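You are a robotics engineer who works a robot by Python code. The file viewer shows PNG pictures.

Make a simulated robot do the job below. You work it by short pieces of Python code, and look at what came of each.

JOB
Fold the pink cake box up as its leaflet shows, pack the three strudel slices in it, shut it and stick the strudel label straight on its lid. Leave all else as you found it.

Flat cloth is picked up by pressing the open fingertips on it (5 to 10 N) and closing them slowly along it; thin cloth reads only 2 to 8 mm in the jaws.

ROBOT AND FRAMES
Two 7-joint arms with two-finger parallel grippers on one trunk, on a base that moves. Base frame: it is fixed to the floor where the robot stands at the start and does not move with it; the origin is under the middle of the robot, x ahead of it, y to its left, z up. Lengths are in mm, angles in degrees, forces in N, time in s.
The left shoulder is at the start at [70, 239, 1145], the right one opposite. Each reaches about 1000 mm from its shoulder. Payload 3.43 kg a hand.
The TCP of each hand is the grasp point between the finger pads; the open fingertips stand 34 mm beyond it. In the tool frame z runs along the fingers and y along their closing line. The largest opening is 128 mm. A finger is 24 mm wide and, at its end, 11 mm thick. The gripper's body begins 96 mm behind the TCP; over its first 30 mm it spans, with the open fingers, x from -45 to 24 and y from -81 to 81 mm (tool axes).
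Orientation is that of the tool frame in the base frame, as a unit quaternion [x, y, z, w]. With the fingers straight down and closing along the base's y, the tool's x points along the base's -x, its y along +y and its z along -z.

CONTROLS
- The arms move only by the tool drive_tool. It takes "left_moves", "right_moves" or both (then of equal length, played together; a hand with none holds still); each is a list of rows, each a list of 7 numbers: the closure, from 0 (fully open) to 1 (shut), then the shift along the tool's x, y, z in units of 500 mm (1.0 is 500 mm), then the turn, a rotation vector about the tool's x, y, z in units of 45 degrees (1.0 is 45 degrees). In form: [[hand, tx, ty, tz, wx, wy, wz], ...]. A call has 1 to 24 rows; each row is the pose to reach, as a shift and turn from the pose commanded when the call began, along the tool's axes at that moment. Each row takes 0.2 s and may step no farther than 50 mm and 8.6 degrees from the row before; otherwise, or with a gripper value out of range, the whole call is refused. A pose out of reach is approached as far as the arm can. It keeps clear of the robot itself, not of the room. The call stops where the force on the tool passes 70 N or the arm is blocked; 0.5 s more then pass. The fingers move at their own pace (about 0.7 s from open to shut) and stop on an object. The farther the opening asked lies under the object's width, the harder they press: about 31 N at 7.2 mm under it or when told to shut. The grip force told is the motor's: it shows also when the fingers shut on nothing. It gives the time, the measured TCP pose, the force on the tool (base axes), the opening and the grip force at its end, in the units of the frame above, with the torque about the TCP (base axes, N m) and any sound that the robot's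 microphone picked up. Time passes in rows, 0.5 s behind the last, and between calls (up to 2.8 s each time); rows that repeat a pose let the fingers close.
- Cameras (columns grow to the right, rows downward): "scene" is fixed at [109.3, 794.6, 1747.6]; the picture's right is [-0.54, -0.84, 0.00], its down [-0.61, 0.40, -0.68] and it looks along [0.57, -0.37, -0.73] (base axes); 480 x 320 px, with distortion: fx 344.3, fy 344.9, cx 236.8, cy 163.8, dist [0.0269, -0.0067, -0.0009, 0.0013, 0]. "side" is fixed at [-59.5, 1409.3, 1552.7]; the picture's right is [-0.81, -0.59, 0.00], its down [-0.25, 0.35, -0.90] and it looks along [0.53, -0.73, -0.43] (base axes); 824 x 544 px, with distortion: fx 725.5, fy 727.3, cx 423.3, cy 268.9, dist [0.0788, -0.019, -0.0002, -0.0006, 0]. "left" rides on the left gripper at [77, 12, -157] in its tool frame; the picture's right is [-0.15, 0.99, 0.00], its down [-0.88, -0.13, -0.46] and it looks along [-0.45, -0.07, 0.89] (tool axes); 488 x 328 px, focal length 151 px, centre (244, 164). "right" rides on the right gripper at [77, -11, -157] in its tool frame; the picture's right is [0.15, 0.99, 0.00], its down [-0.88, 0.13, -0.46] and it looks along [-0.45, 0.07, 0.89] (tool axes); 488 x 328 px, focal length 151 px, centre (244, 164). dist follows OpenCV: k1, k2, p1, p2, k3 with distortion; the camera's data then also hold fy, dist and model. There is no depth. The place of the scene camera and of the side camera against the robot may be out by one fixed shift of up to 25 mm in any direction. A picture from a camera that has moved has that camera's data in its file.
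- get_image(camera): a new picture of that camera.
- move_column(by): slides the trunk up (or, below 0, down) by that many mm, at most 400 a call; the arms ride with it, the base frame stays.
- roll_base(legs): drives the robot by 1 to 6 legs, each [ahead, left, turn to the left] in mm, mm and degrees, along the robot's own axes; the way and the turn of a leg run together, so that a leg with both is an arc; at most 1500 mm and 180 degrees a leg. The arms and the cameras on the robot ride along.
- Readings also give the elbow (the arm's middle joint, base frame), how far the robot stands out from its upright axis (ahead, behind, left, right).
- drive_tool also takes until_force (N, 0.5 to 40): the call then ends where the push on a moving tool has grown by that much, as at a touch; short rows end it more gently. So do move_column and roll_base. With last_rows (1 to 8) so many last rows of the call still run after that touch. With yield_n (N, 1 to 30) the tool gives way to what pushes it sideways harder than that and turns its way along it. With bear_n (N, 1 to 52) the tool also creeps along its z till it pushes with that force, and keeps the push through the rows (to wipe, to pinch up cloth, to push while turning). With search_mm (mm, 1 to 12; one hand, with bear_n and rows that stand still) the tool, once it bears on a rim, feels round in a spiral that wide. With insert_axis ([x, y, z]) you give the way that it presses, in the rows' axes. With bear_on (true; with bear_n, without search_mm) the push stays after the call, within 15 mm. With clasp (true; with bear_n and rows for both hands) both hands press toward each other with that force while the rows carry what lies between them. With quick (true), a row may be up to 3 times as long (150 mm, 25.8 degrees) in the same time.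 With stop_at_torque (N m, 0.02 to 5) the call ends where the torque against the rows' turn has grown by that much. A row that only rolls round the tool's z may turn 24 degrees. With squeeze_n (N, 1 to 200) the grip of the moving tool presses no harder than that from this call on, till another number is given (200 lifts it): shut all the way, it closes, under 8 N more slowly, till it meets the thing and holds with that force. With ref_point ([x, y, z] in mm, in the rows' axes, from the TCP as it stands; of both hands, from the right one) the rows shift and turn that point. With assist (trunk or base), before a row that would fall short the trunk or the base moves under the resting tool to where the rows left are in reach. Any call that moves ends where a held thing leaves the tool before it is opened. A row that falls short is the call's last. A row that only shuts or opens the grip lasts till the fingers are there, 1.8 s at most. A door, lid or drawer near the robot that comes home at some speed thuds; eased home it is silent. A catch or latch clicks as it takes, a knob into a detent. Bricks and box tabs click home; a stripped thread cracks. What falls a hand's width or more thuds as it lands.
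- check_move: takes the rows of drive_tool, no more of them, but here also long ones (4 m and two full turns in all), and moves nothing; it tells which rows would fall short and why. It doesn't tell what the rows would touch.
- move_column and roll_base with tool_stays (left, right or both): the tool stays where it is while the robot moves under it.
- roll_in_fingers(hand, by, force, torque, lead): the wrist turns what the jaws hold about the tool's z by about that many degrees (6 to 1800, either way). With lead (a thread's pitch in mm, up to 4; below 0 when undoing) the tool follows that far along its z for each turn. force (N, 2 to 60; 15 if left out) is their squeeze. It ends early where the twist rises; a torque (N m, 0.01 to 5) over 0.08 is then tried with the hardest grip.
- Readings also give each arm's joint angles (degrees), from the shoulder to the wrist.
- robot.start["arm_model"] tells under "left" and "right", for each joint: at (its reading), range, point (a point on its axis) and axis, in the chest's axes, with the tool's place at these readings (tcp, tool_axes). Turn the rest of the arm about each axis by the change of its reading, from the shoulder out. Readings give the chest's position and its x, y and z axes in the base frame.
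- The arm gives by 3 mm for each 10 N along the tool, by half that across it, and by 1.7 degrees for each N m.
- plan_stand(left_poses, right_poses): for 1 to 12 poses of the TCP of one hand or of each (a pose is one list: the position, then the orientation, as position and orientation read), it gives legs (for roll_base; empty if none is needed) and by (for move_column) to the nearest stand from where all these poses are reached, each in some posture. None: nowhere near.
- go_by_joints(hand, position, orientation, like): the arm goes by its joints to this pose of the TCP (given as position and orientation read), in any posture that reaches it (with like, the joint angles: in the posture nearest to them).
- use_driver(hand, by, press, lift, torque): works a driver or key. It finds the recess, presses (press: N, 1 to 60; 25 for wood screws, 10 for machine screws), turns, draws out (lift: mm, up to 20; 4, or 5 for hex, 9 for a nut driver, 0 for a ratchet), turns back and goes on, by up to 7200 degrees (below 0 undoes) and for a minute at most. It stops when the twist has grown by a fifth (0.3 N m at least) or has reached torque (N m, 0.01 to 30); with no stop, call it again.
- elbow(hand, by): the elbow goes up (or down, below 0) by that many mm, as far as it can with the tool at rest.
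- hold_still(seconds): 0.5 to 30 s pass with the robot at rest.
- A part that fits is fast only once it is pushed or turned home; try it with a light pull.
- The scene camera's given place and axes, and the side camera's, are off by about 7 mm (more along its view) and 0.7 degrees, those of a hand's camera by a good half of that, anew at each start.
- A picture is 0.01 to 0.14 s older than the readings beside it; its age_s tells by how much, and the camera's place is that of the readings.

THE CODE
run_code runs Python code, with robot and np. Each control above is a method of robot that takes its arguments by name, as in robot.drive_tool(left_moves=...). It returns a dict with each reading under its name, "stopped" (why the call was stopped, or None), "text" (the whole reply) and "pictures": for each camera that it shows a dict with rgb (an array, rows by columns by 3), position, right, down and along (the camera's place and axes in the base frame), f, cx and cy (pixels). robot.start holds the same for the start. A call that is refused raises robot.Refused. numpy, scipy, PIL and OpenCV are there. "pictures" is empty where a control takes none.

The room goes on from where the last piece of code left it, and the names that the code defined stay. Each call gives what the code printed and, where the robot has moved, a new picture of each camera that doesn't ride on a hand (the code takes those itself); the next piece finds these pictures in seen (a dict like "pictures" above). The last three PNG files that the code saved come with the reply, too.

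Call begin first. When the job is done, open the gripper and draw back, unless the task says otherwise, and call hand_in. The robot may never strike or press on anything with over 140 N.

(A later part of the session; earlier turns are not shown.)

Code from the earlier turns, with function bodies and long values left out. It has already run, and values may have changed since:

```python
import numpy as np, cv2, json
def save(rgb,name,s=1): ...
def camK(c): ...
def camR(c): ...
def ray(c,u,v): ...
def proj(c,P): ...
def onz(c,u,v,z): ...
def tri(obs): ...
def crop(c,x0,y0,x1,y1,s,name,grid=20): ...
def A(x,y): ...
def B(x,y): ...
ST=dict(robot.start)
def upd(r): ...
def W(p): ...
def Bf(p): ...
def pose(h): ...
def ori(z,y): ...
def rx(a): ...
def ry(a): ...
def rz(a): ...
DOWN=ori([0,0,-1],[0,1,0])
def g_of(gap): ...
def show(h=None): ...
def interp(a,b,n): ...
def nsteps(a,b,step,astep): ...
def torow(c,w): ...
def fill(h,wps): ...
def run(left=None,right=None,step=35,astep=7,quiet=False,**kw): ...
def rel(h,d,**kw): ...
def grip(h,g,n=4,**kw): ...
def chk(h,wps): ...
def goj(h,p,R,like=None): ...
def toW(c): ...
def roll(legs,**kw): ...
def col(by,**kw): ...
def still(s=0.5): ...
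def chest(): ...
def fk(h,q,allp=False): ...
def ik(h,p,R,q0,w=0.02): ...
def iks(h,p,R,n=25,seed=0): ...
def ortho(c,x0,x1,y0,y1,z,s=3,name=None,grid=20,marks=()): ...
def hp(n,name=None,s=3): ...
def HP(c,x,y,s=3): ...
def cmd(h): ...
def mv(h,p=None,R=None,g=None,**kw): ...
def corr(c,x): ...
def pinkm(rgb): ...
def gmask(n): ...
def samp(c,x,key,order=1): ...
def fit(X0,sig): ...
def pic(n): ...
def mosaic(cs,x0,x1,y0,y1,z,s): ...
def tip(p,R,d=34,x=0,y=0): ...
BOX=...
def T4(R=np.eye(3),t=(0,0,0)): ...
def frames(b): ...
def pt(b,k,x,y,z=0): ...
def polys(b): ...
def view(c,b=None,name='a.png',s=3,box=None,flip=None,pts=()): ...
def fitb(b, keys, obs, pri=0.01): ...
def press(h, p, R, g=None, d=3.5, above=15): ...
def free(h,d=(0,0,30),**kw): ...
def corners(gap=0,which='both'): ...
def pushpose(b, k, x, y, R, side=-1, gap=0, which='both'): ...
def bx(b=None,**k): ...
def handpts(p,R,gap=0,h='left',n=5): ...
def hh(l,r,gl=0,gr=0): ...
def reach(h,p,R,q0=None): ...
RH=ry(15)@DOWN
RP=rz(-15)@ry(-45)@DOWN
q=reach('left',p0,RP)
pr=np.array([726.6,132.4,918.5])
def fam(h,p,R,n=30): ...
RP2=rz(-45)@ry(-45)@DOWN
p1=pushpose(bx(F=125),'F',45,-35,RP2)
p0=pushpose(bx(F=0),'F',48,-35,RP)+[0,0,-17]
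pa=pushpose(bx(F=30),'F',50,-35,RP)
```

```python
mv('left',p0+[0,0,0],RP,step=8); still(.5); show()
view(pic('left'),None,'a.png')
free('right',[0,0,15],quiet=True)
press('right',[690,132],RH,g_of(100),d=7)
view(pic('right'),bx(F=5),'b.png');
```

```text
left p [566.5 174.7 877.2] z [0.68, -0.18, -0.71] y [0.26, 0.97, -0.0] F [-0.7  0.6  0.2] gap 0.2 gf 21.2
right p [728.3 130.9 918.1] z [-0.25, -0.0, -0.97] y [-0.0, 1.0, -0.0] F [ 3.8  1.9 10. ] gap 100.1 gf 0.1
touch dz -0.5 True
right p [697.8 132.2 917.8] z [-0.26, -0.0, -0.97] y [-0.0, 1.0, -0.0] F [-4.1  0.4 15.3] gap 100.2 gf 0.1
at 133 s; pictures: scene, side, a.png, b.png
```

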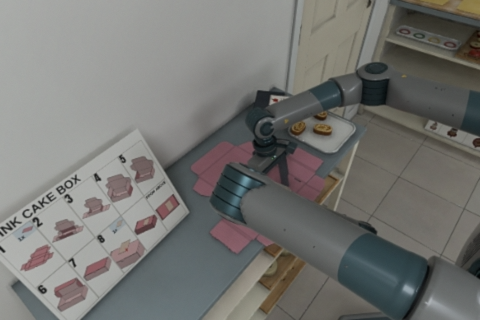

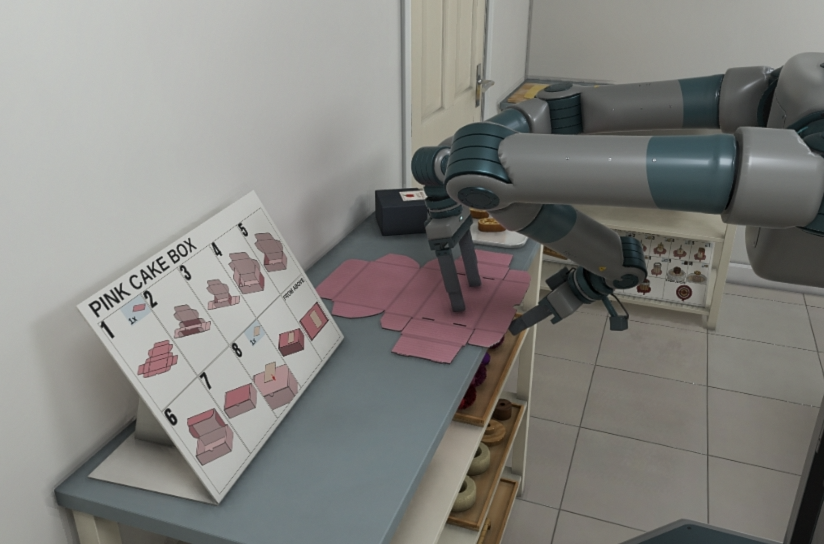

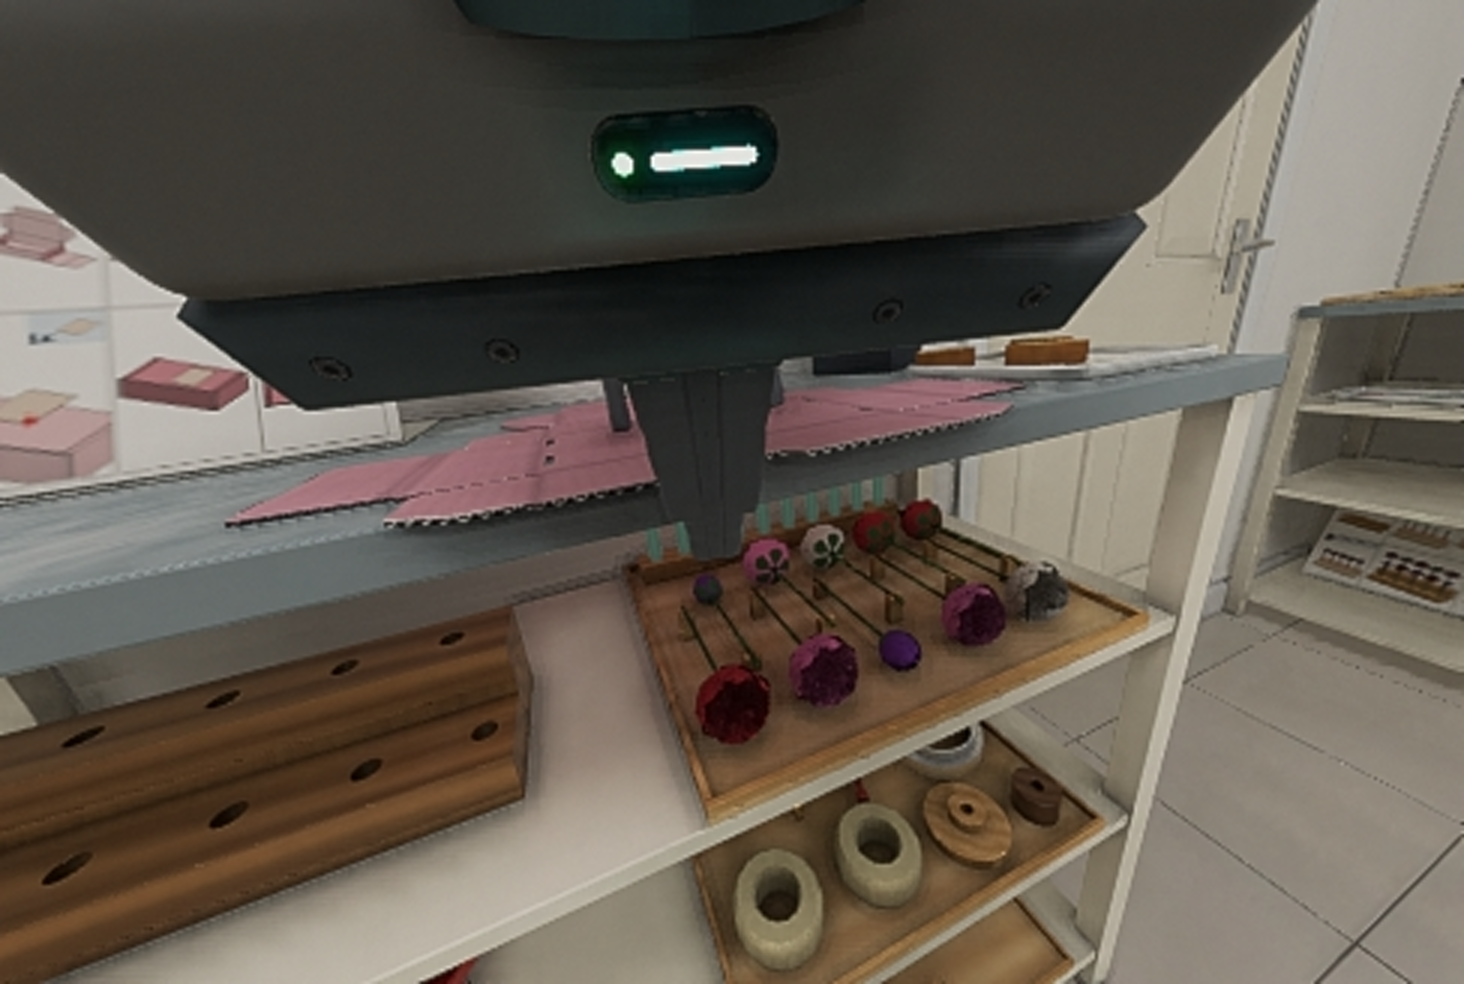

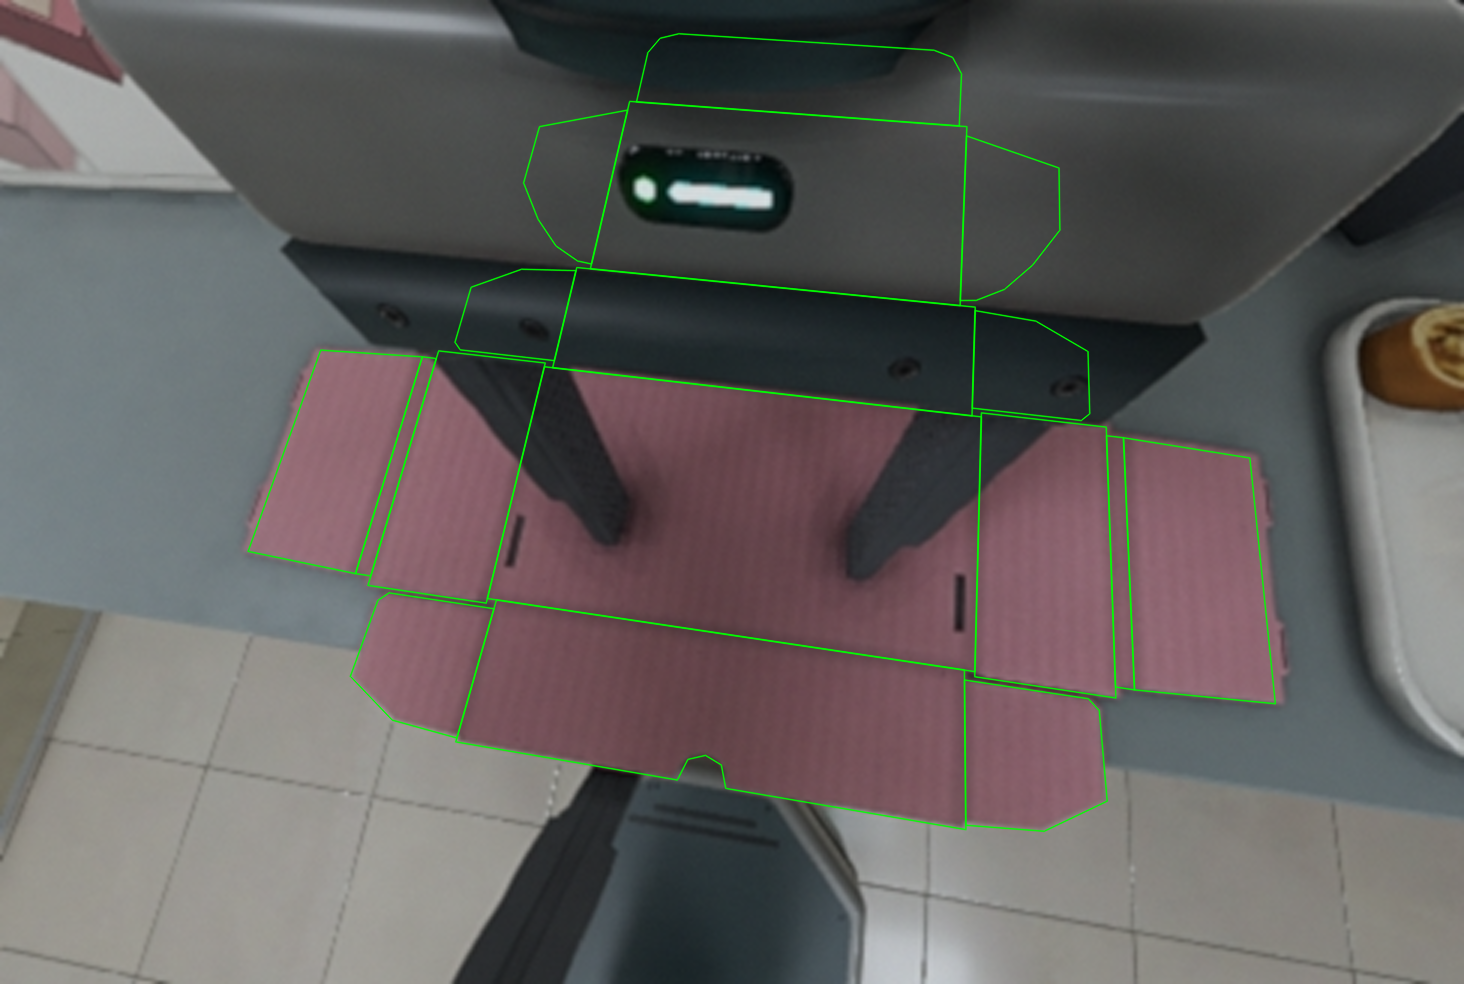

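```python
mv('left',[p0[0],p0[1],pa[2]],RP,step=6); show()
for a in (45,60,75,90):
    p=pushpose(bx(F=a),'F',50,-35,RP); print(a,hh((p,RP),pose('right'),0,100))
    mv('left',p,RP,step=5); still(.5); print(W(ST['left_ft_force']),W(ST['right_ft_force']))
view(pic('right'),bx(F=90),'a.png')
run(left=[(pushpose(bx(F=a),'F',50,-35,RP),RP) for a in (75,60,45,35)],step=8); still(1); show()
view(pic('right'),bx(F=60),'b.png'); cl=pic('left'); view(cl,bx(F=60),'c.png');
```

```text
left p [567.3 176.3 920. ] z [0.68, -0.18, -0.71] y [0.26, 0.97, -0.0] F [-0.1 -0.4 -5. ] gap 0.2 gf 21.0
right p [698.  132.3 917.8] z [-0.26, 0.0, -0.96] y [0.0, 1.0, 0.0] F [-2.6 -0.8 15. ] gap 100.2 gf 0.1
45 73.8
[-3.1  3.3 -3.3] [-1.1 -1.6 14.1]
60 67.8
[-4.4  4.5 -0.8] [ 0.4 -2.6 13.3]
75 58.1
[-5.3  4.1 -1. ] [ 0.5 -2.9 14.7]
90 46.7
[-3.7  1.1  0.9] [ 0.2 -0.9 13.4]
left p [571.2 170.1 921.5] z [0.69, -0.18, -0.7] y [0.26, 0.97, 0.0] F [-0.2 -0.  -0.9] gap 0.2 gf 21.8
right p [699.9 131.7 918.6] z [-0.26, -0.0, -0.97] y [-0.0, 1.0, -0.0] F [-0.7 -1.3 14.6] gap 100.1 gf 0.1
at 145 s; pictures: scene, side, a.png, b.png, c.png
```

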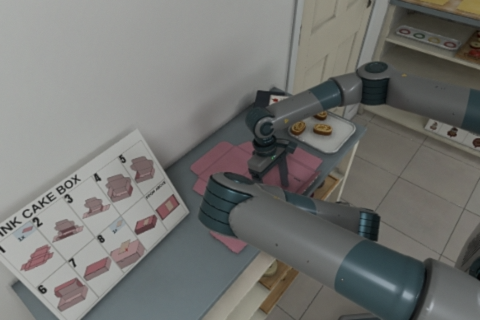

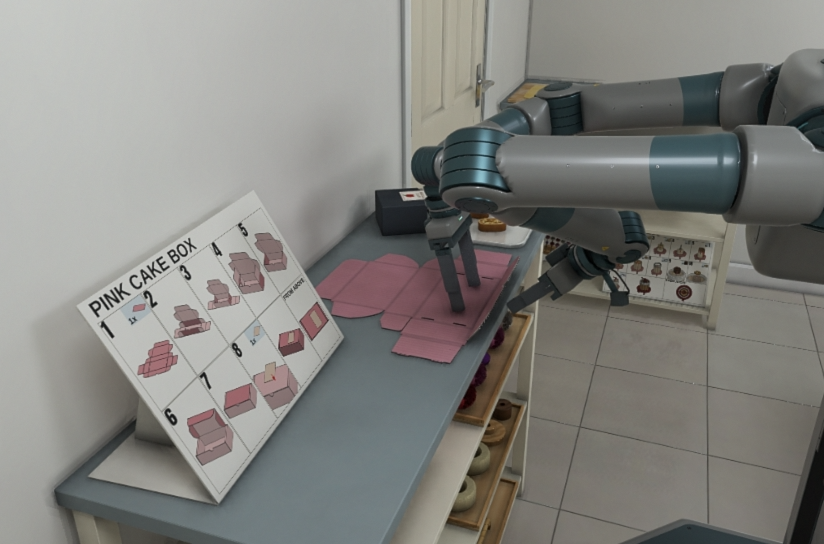

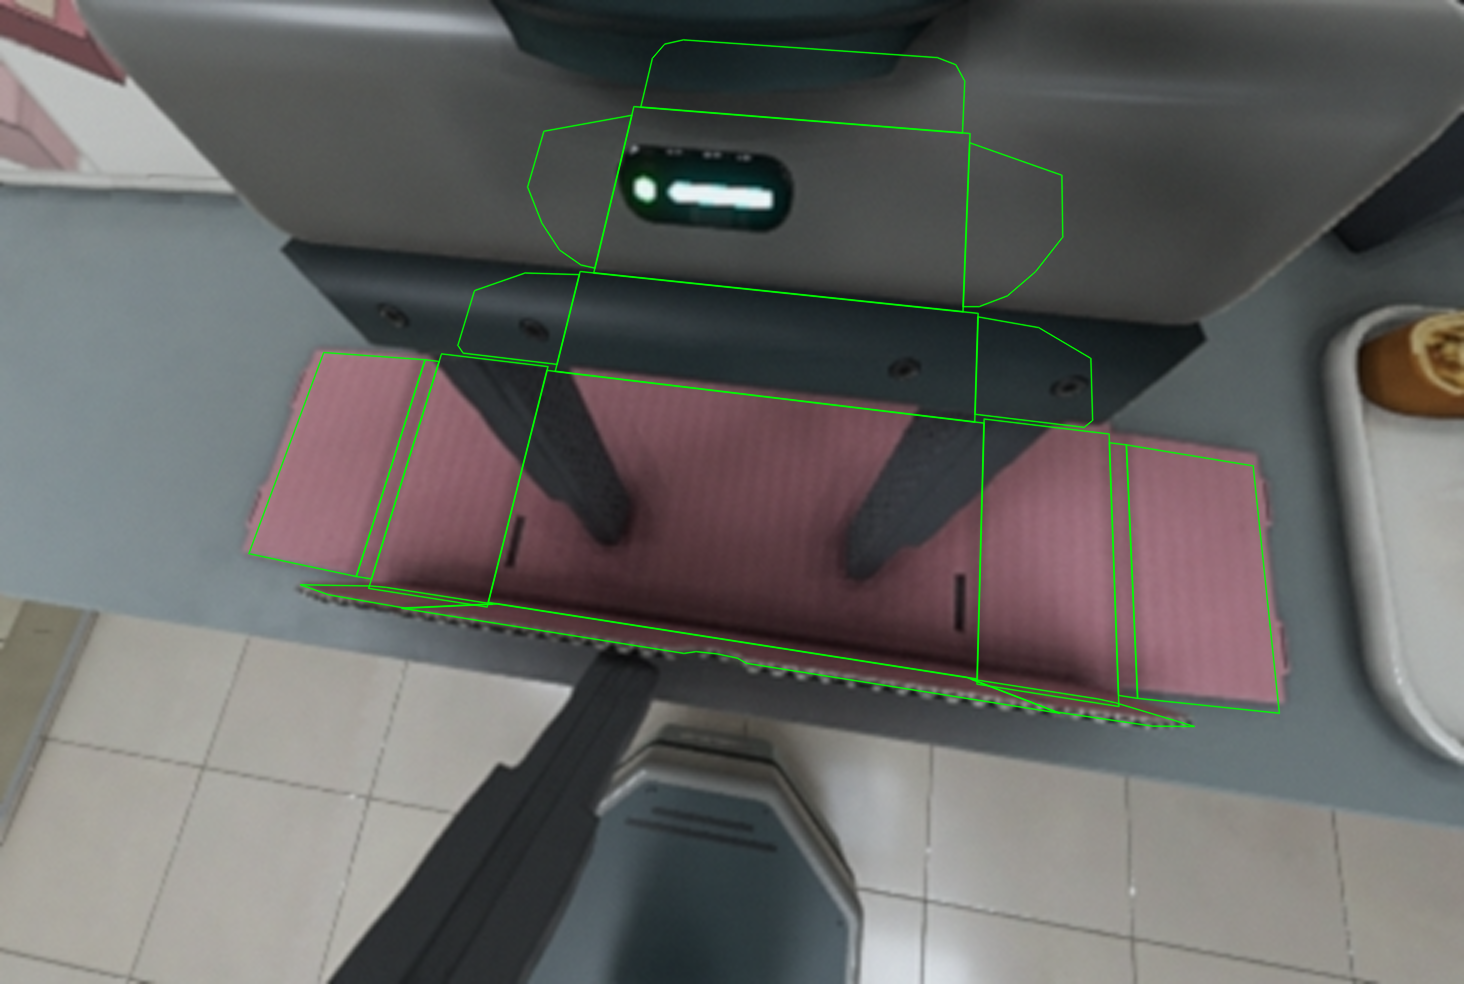

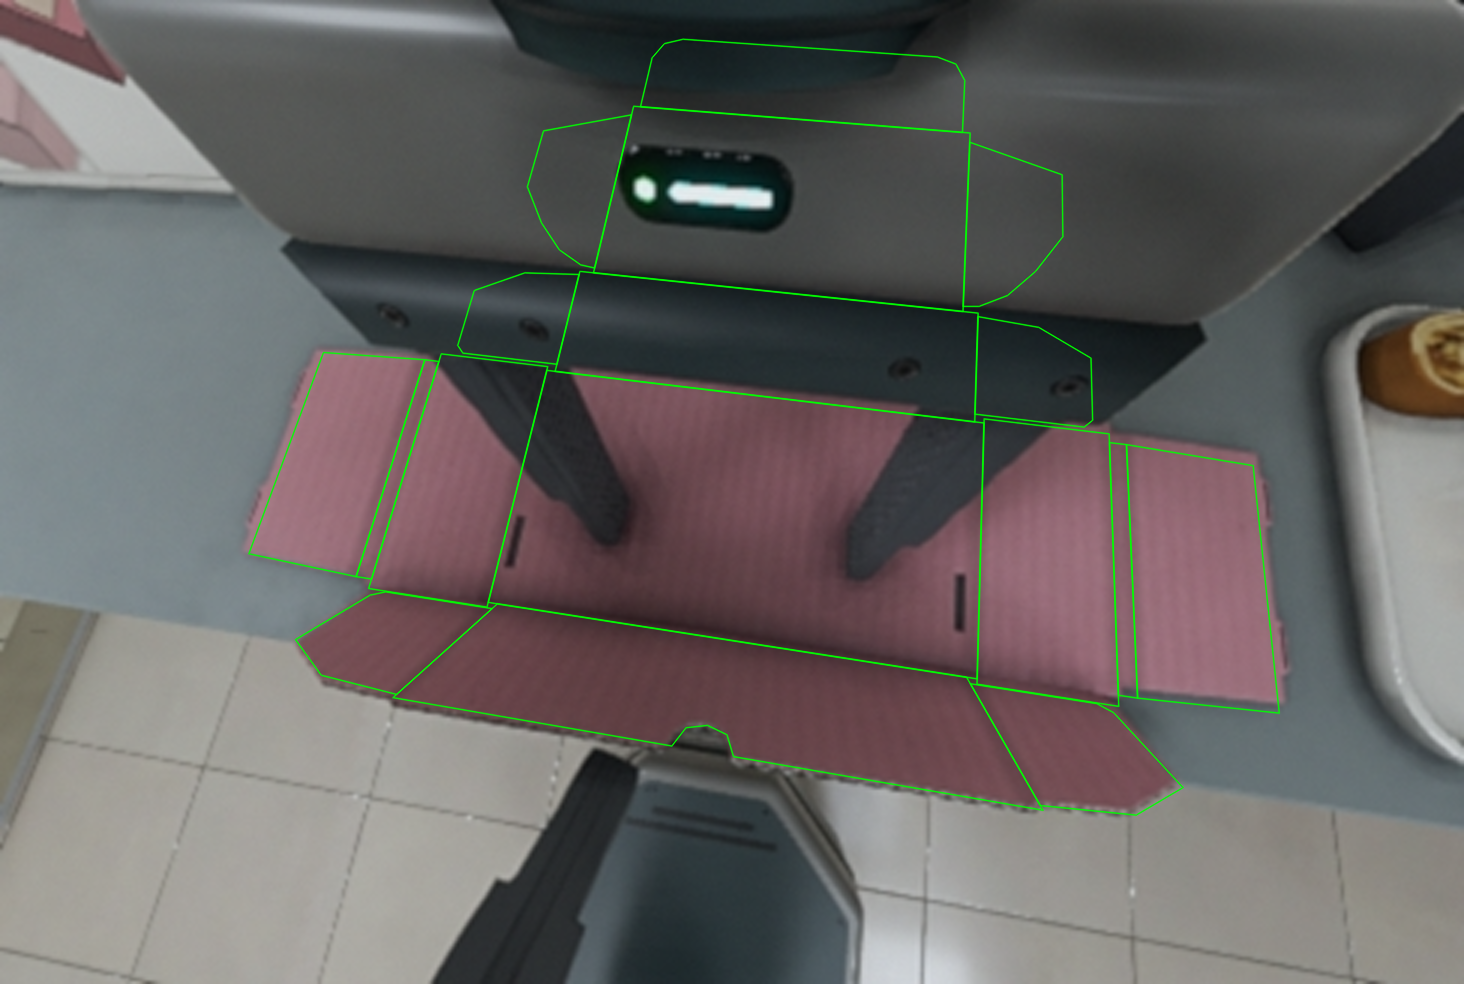

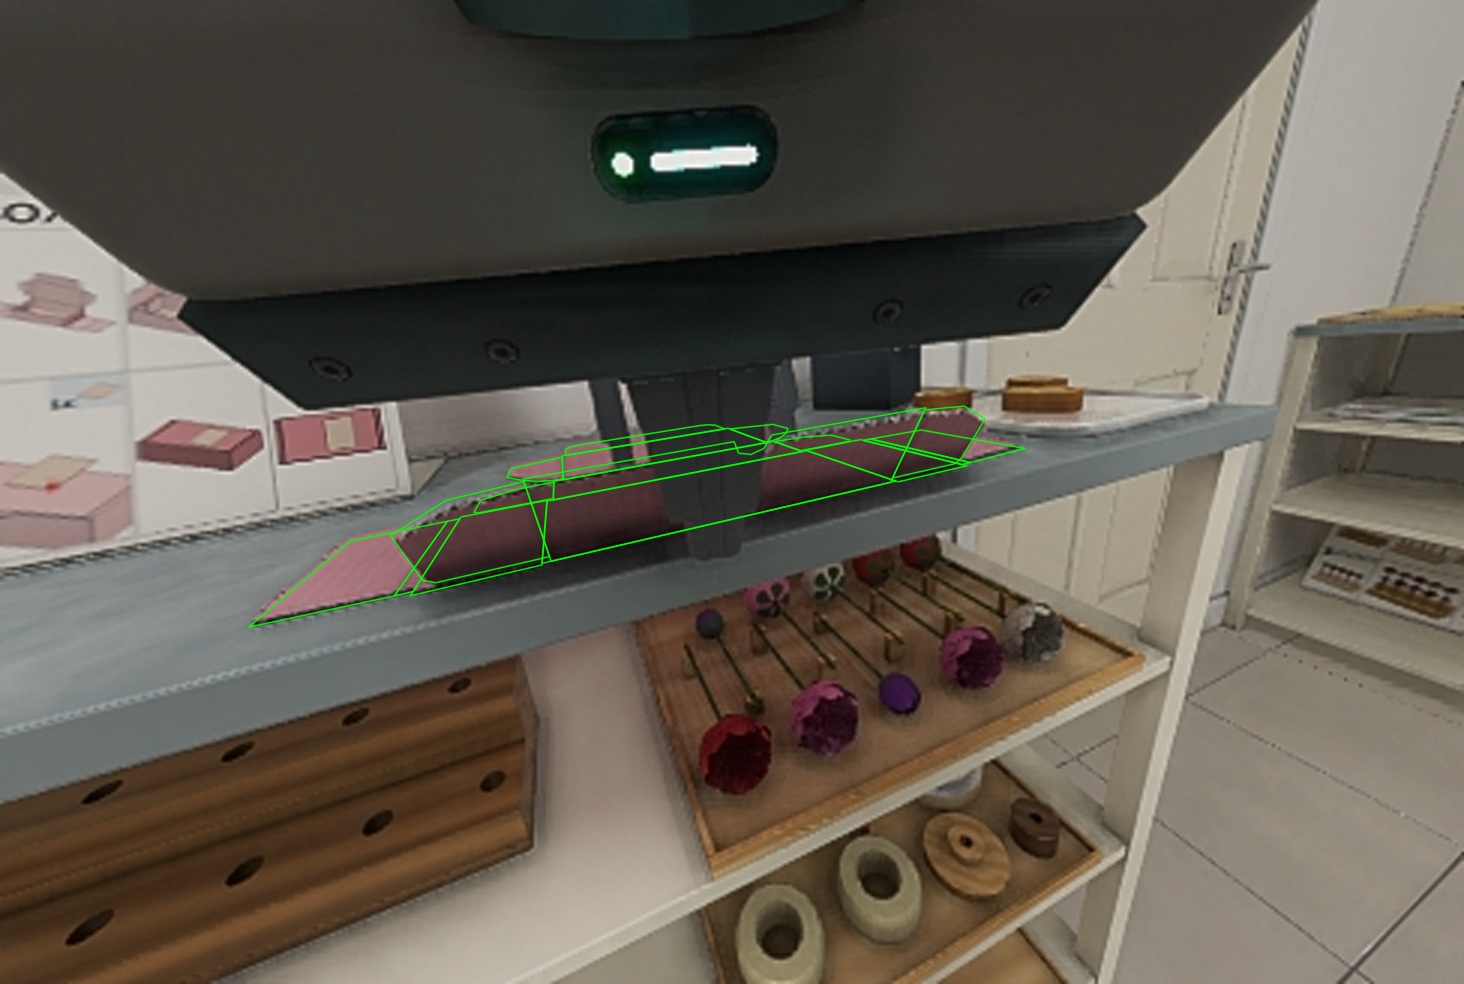

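```python
BOX.update(x=705.5,y=131.5,yaw=0.4)
run(left=[(pushpose(bx(F=a),'F',50,-30,RP),RP) for a in (50,65,80,90)],step=8)
for a in (100,110,120):
    p=pushpose(bx(F=a),'F',48,-30,RP); print(a,hh((p,RP),pose('right'),0,100))
    mv('left',p,RP,step=3); still(.5); F=W(ST['left_ft_force']); print(F,W(ST['right_ft_force']),pose('left')[0]-p)
    if np.linalg.norm(F)>11: break
view(pic('right'),bx(F=a),'a.png')
run(left=[(pushpose(bx(F=a),'F',50,-30,RP),RP) for a in (100,85,70,60)],step=8); still(1); show()
cr=pic('right'); view(cr,bx(F=88),'b.png'); view(pic('side'),bx(F=88),'c.png',5,(290,200,560,400));
```

```text
100 39.7
[-3.6 -0.4  1.8] [ 0.7 -2.2 14.6] [0.2 0.3 1.2]
110 32.4
[-2.6  0.1  4.9] [ 0.5 -0.5 13.6] [ 0.7 -0.1  0.9]
120 25.6
[-0.7 -0.4  4.6] [ 0.7 -1.4 13.1] [-0.1  1.4 -0.3]
left p [586.7 160.3 938.1] z [0.68, -0.17, -0.71] y [0.25, 0.97, 0.0] F [0.6 0.2 0.1] gap 0.2 gf 20.9
right p [700.  131.8 918.6] z [-0.26, -0.0, -0.97] y [-0.0, 1.0, -0.0] F [-0.3 -1.6 12.2] gap 100.1 gf 0.0
at 155 s; pictures: scene, side, a.png, b.png, c.png
```

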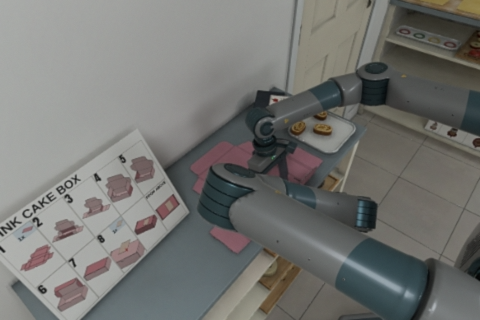

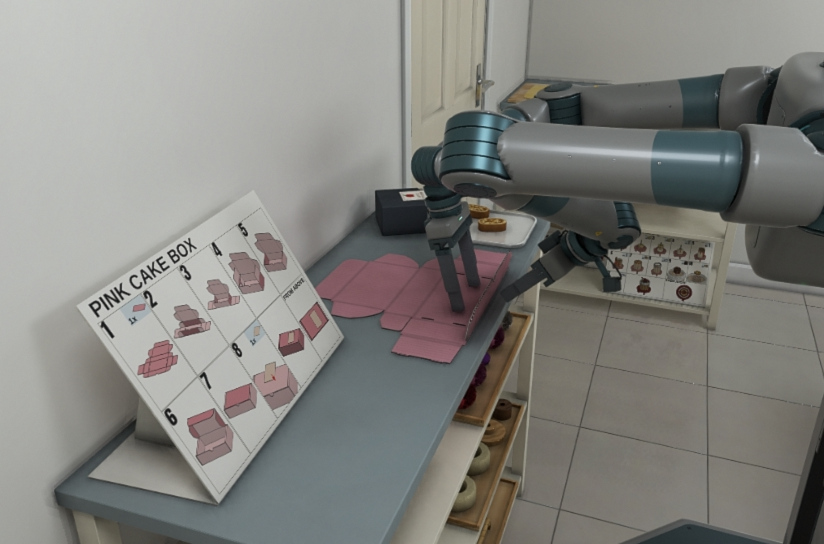

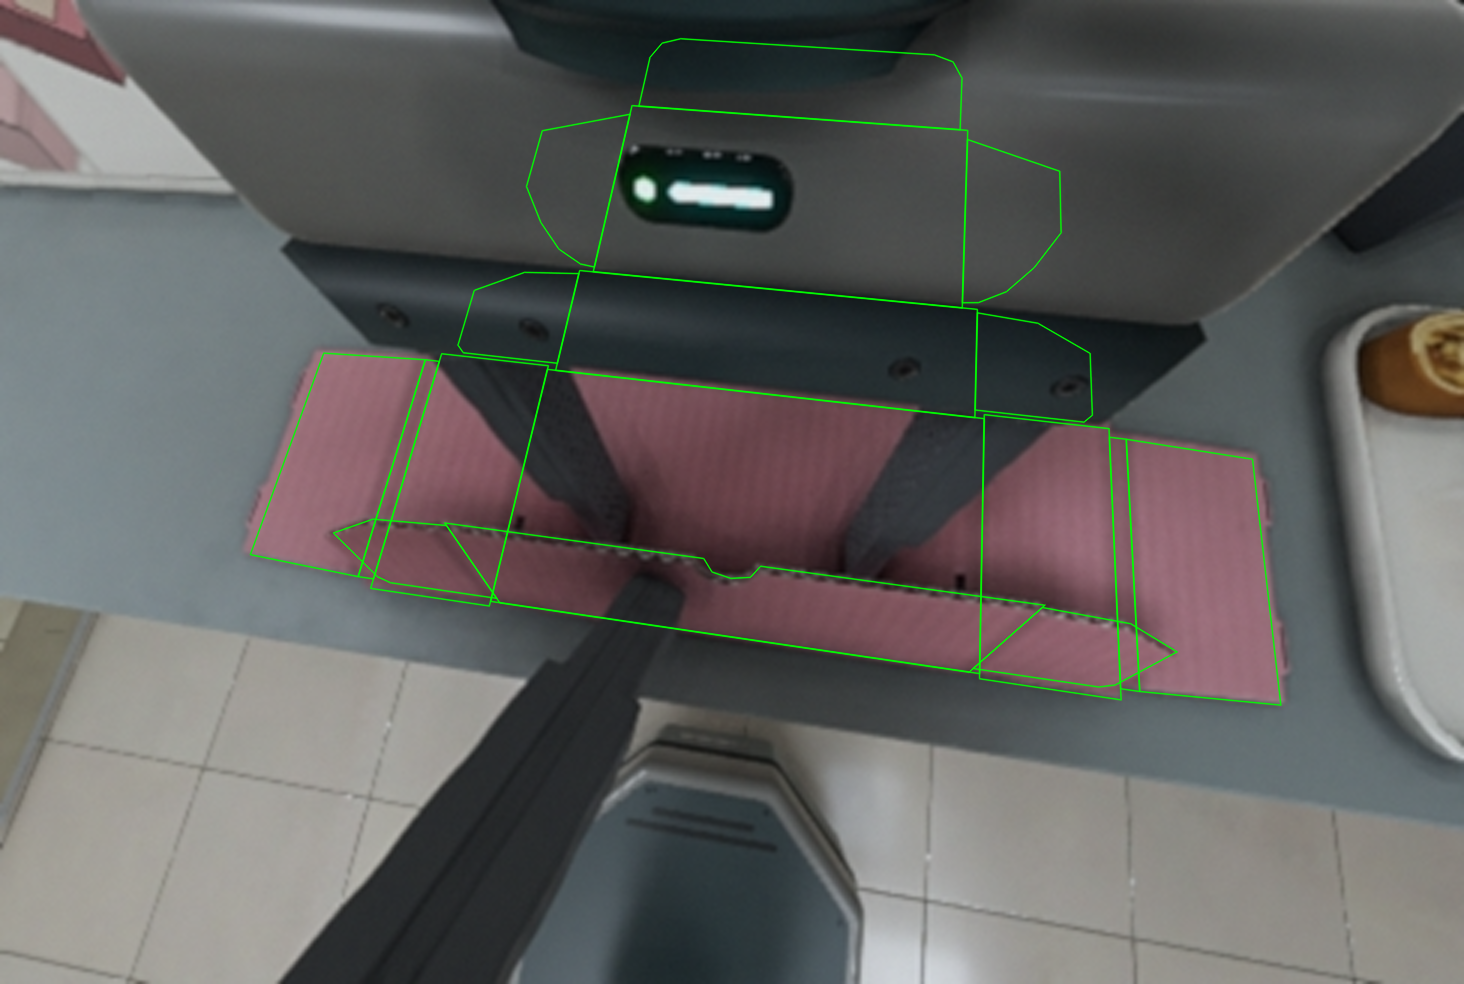

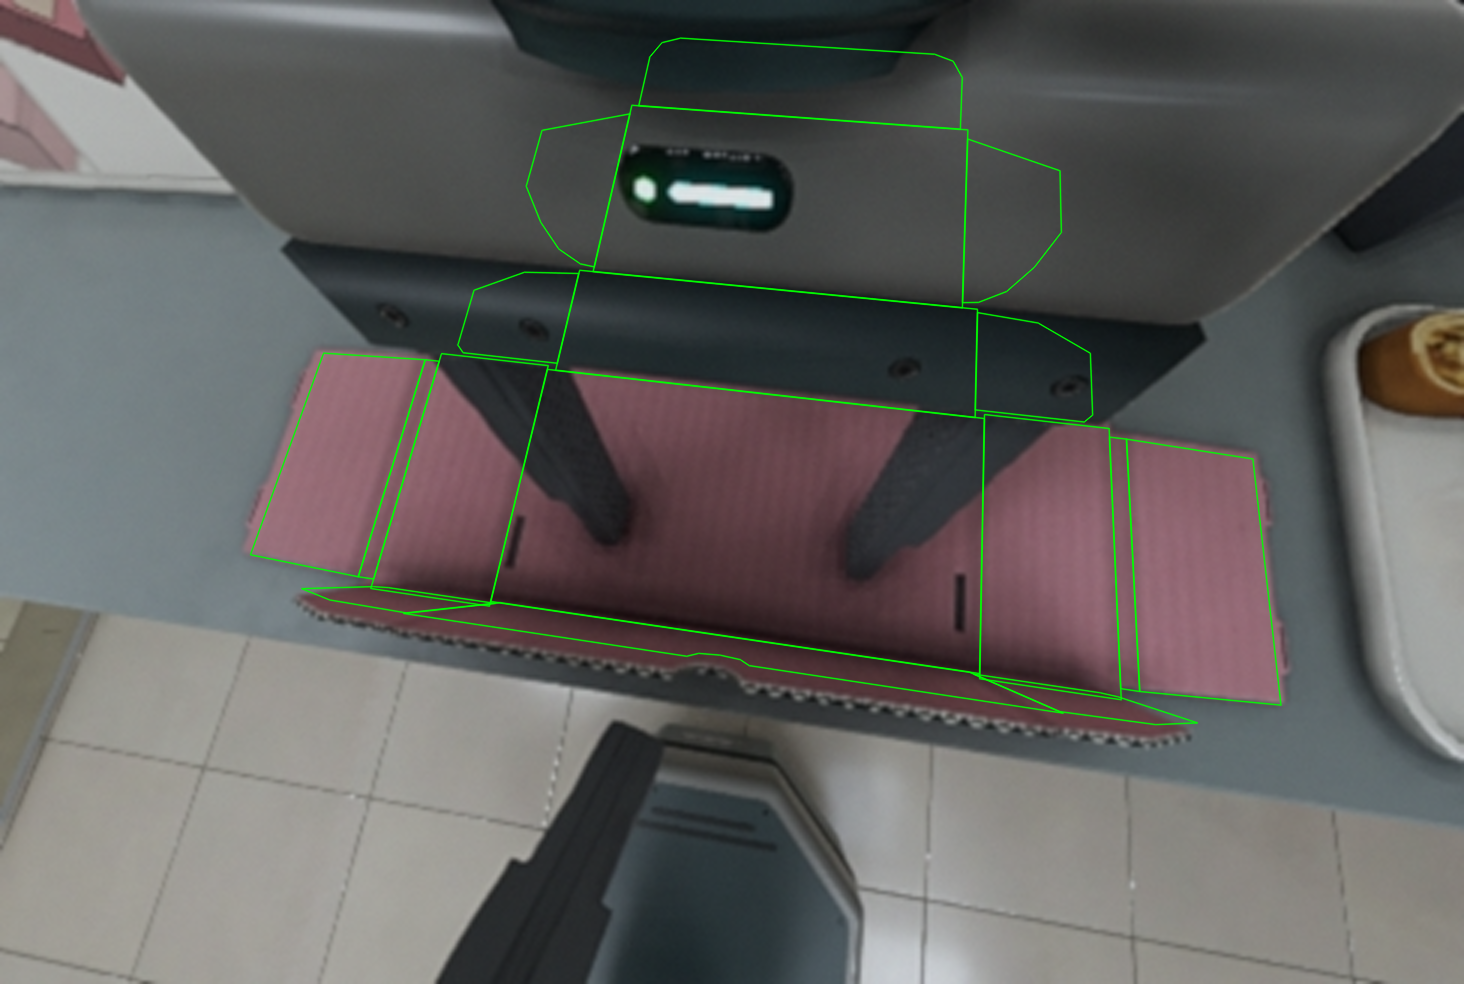

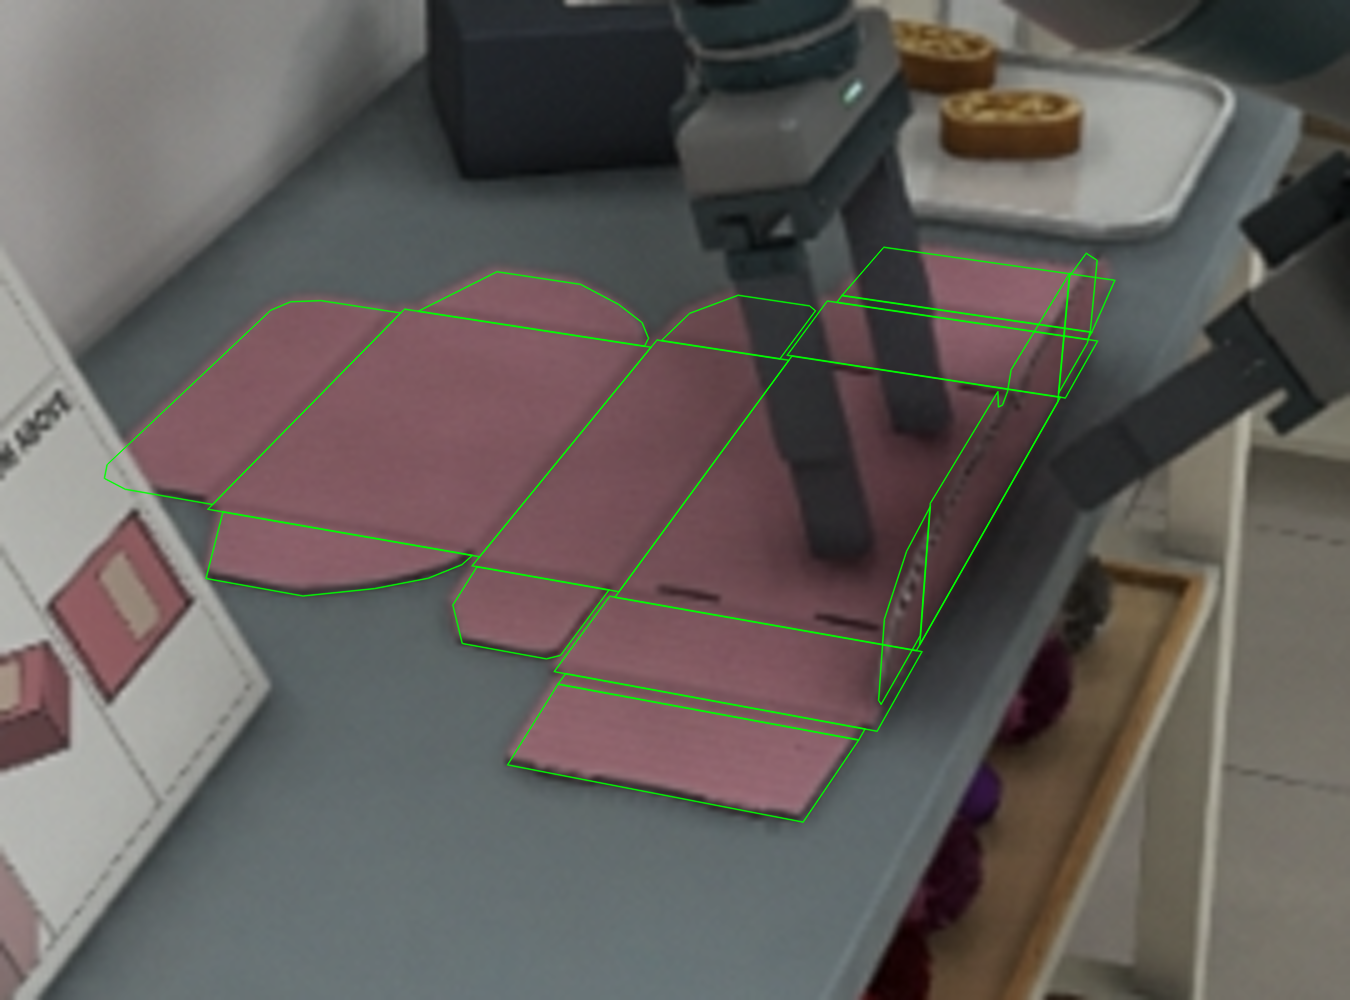

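```python
run(left=[(pushpose(bx(F=a),'F',50,-30,RP),RP) for a in (75,90,105,115)],step=8)
for a in (122,127):
    p=pushpose(bx(F=a),'F',48,-30,RP); print(a,hh((p,RP),pose('right'),0,100))
    mv('left',p,RP,step=3); still(.5); F=W(ST['left_ft_force']); print(F,W(ST['right_ft_force']),pose('left')[0]-p)
    if np.linalg.norm(F)>11: break
view(pic('right'),bx(F=a),'a.png')
run(left=[(pushpose(bx(F=a),'F',50,-30,RP),RP) for a in (105,85,70,60)],step=8); still(1); show()
cr=pic('right'); view(cr,bx(F=88),'b.png');
```

```text
122 24.3
[-4.7  1.4  0.1] [ 1.  -1.8 13.1] [ 0.3  0.2 -0.4]
127 21.6
[-3.5  0.8 -1.1] [ 2.4 -1.1 13.6] [-0.7 -0.   0.9]
left p [589.1 161.2 938.9] z [0.68, -0.19, -0.71] y [0.26, 0.97, -0.0] F [-0.   0.2  0.3] gap 0.2 gf 20.7
right p [699.  131.4 919.6] z [-0.26, -0.0, -0.97] y [-0.0, 1.0, -0.0] F [ 2.3 -0.8 13.6] gap 100.1 gf 0.1
at 164 s; pictures: scene, side, a.png, b.png
```

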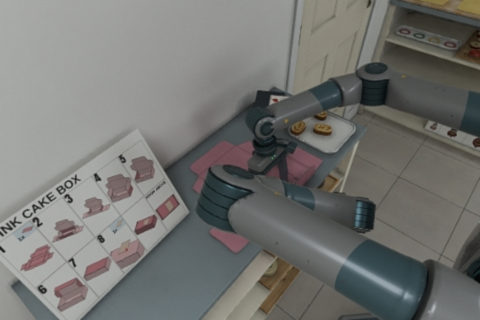

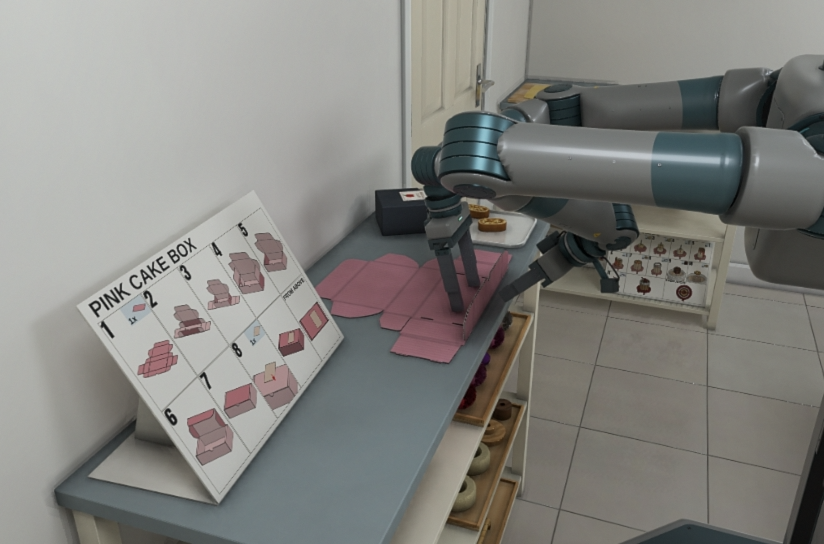

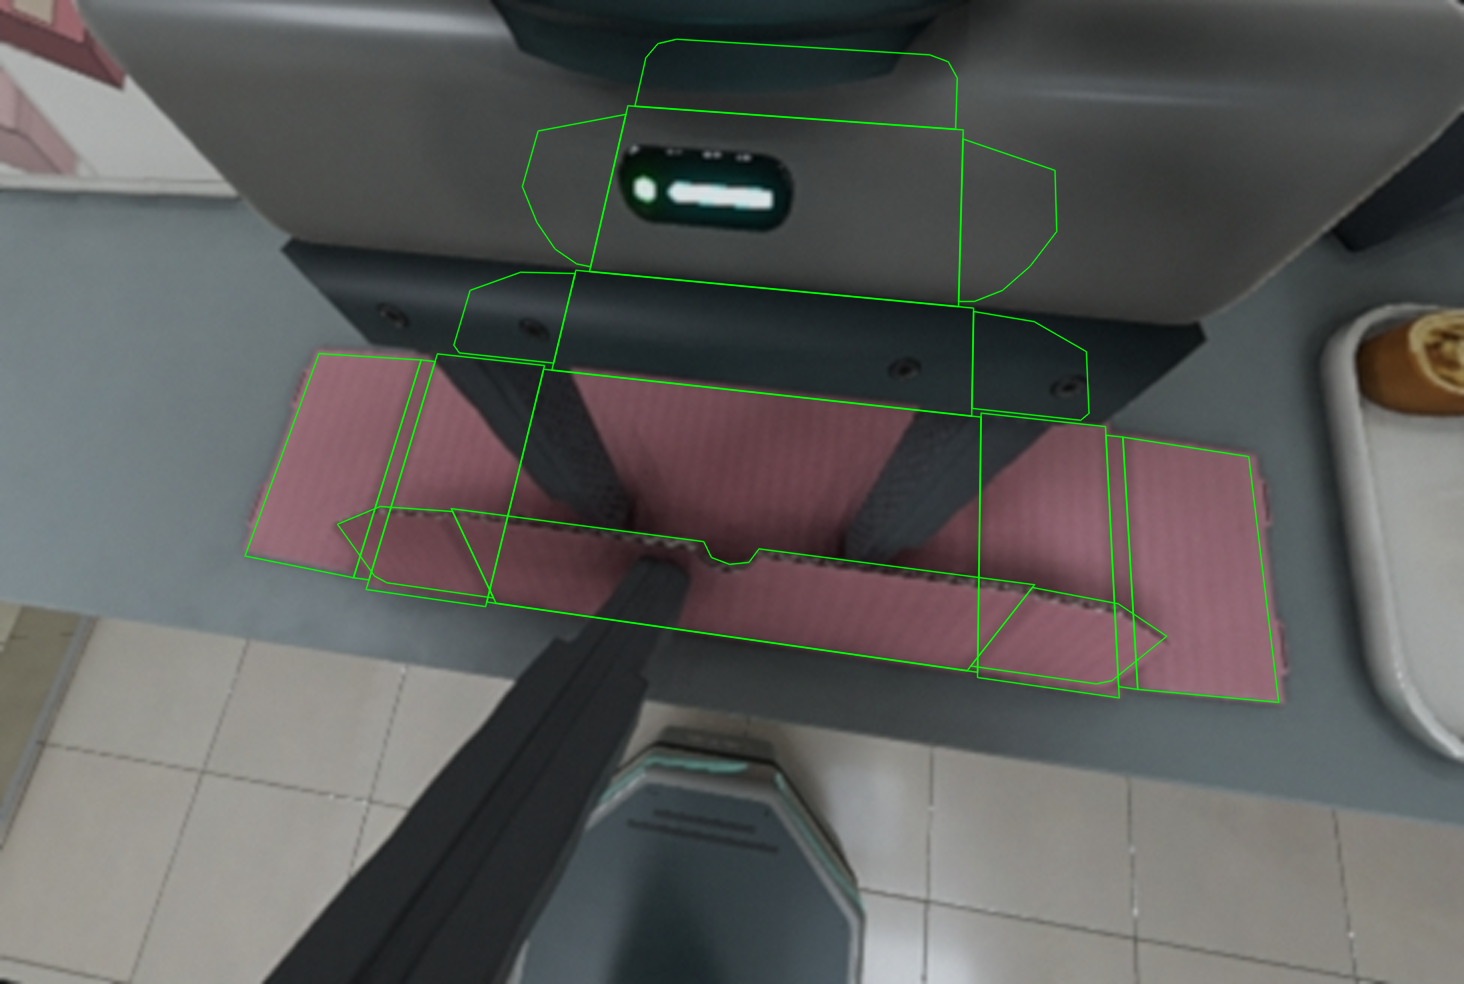

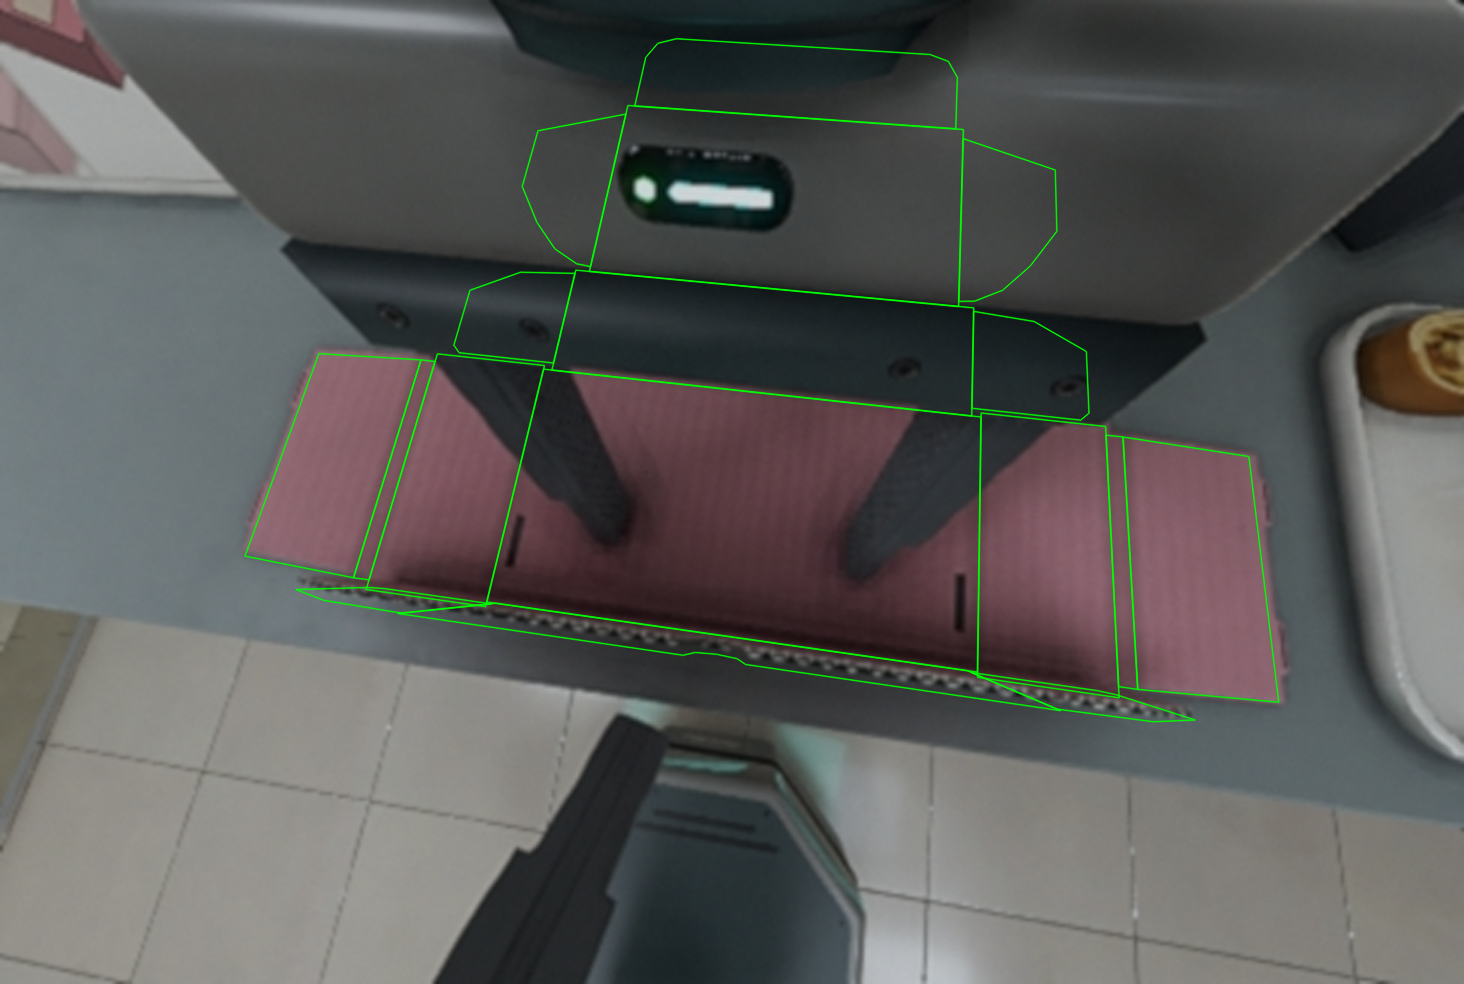

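```python
BOX.update(F=91.)
run(left=[([580,200,1000],RP),([600,300,1040],rz(-8)@ry(-20)@DOWN),([620,400,1060],DOWN)])
free('right',[10,0,100],quiet=True)
mv('right',[780,-20,1040],DOWN)
roll([[70,0,0]])
RWg=rz(-73)@DOWN
mv('right',[878,0,990],RWg,g_of(125)); show(); print(ST['left_joint angles'],ST['right_joint angles'])
cr=pic('right'); view(cr,BOX,'a.png'); ortho(cr,760,1000,-100,160,882.5,4,'b.png',marks=polys(BOX)['WR']);
```

```text
None [109.9, 187.3, 16.7]
left p [ 687.1  398.6 1058.9] z [0.01, -0.0, -1.0] y [-0.0, 1.0, -0.0] F [ 0.3 -0.2  0.2] gap 0.2 gf 21.4
right p [879.1   0.7 988.8] z [-0.0, 0.01, -1.0] y [0.96, 0.29, 0.0] F [-0.4 -0.6 -0.1] gap 125.3 gf 0.1
[118.0, 46.0, -122.9, 119.2, -79.1, 70.4, -113.9] [86.5, 24.4, -90.2, 74.7, -92.6, 87.1, -56.9]
at 175 s; pictures: scene, side, a.png, b.png
```

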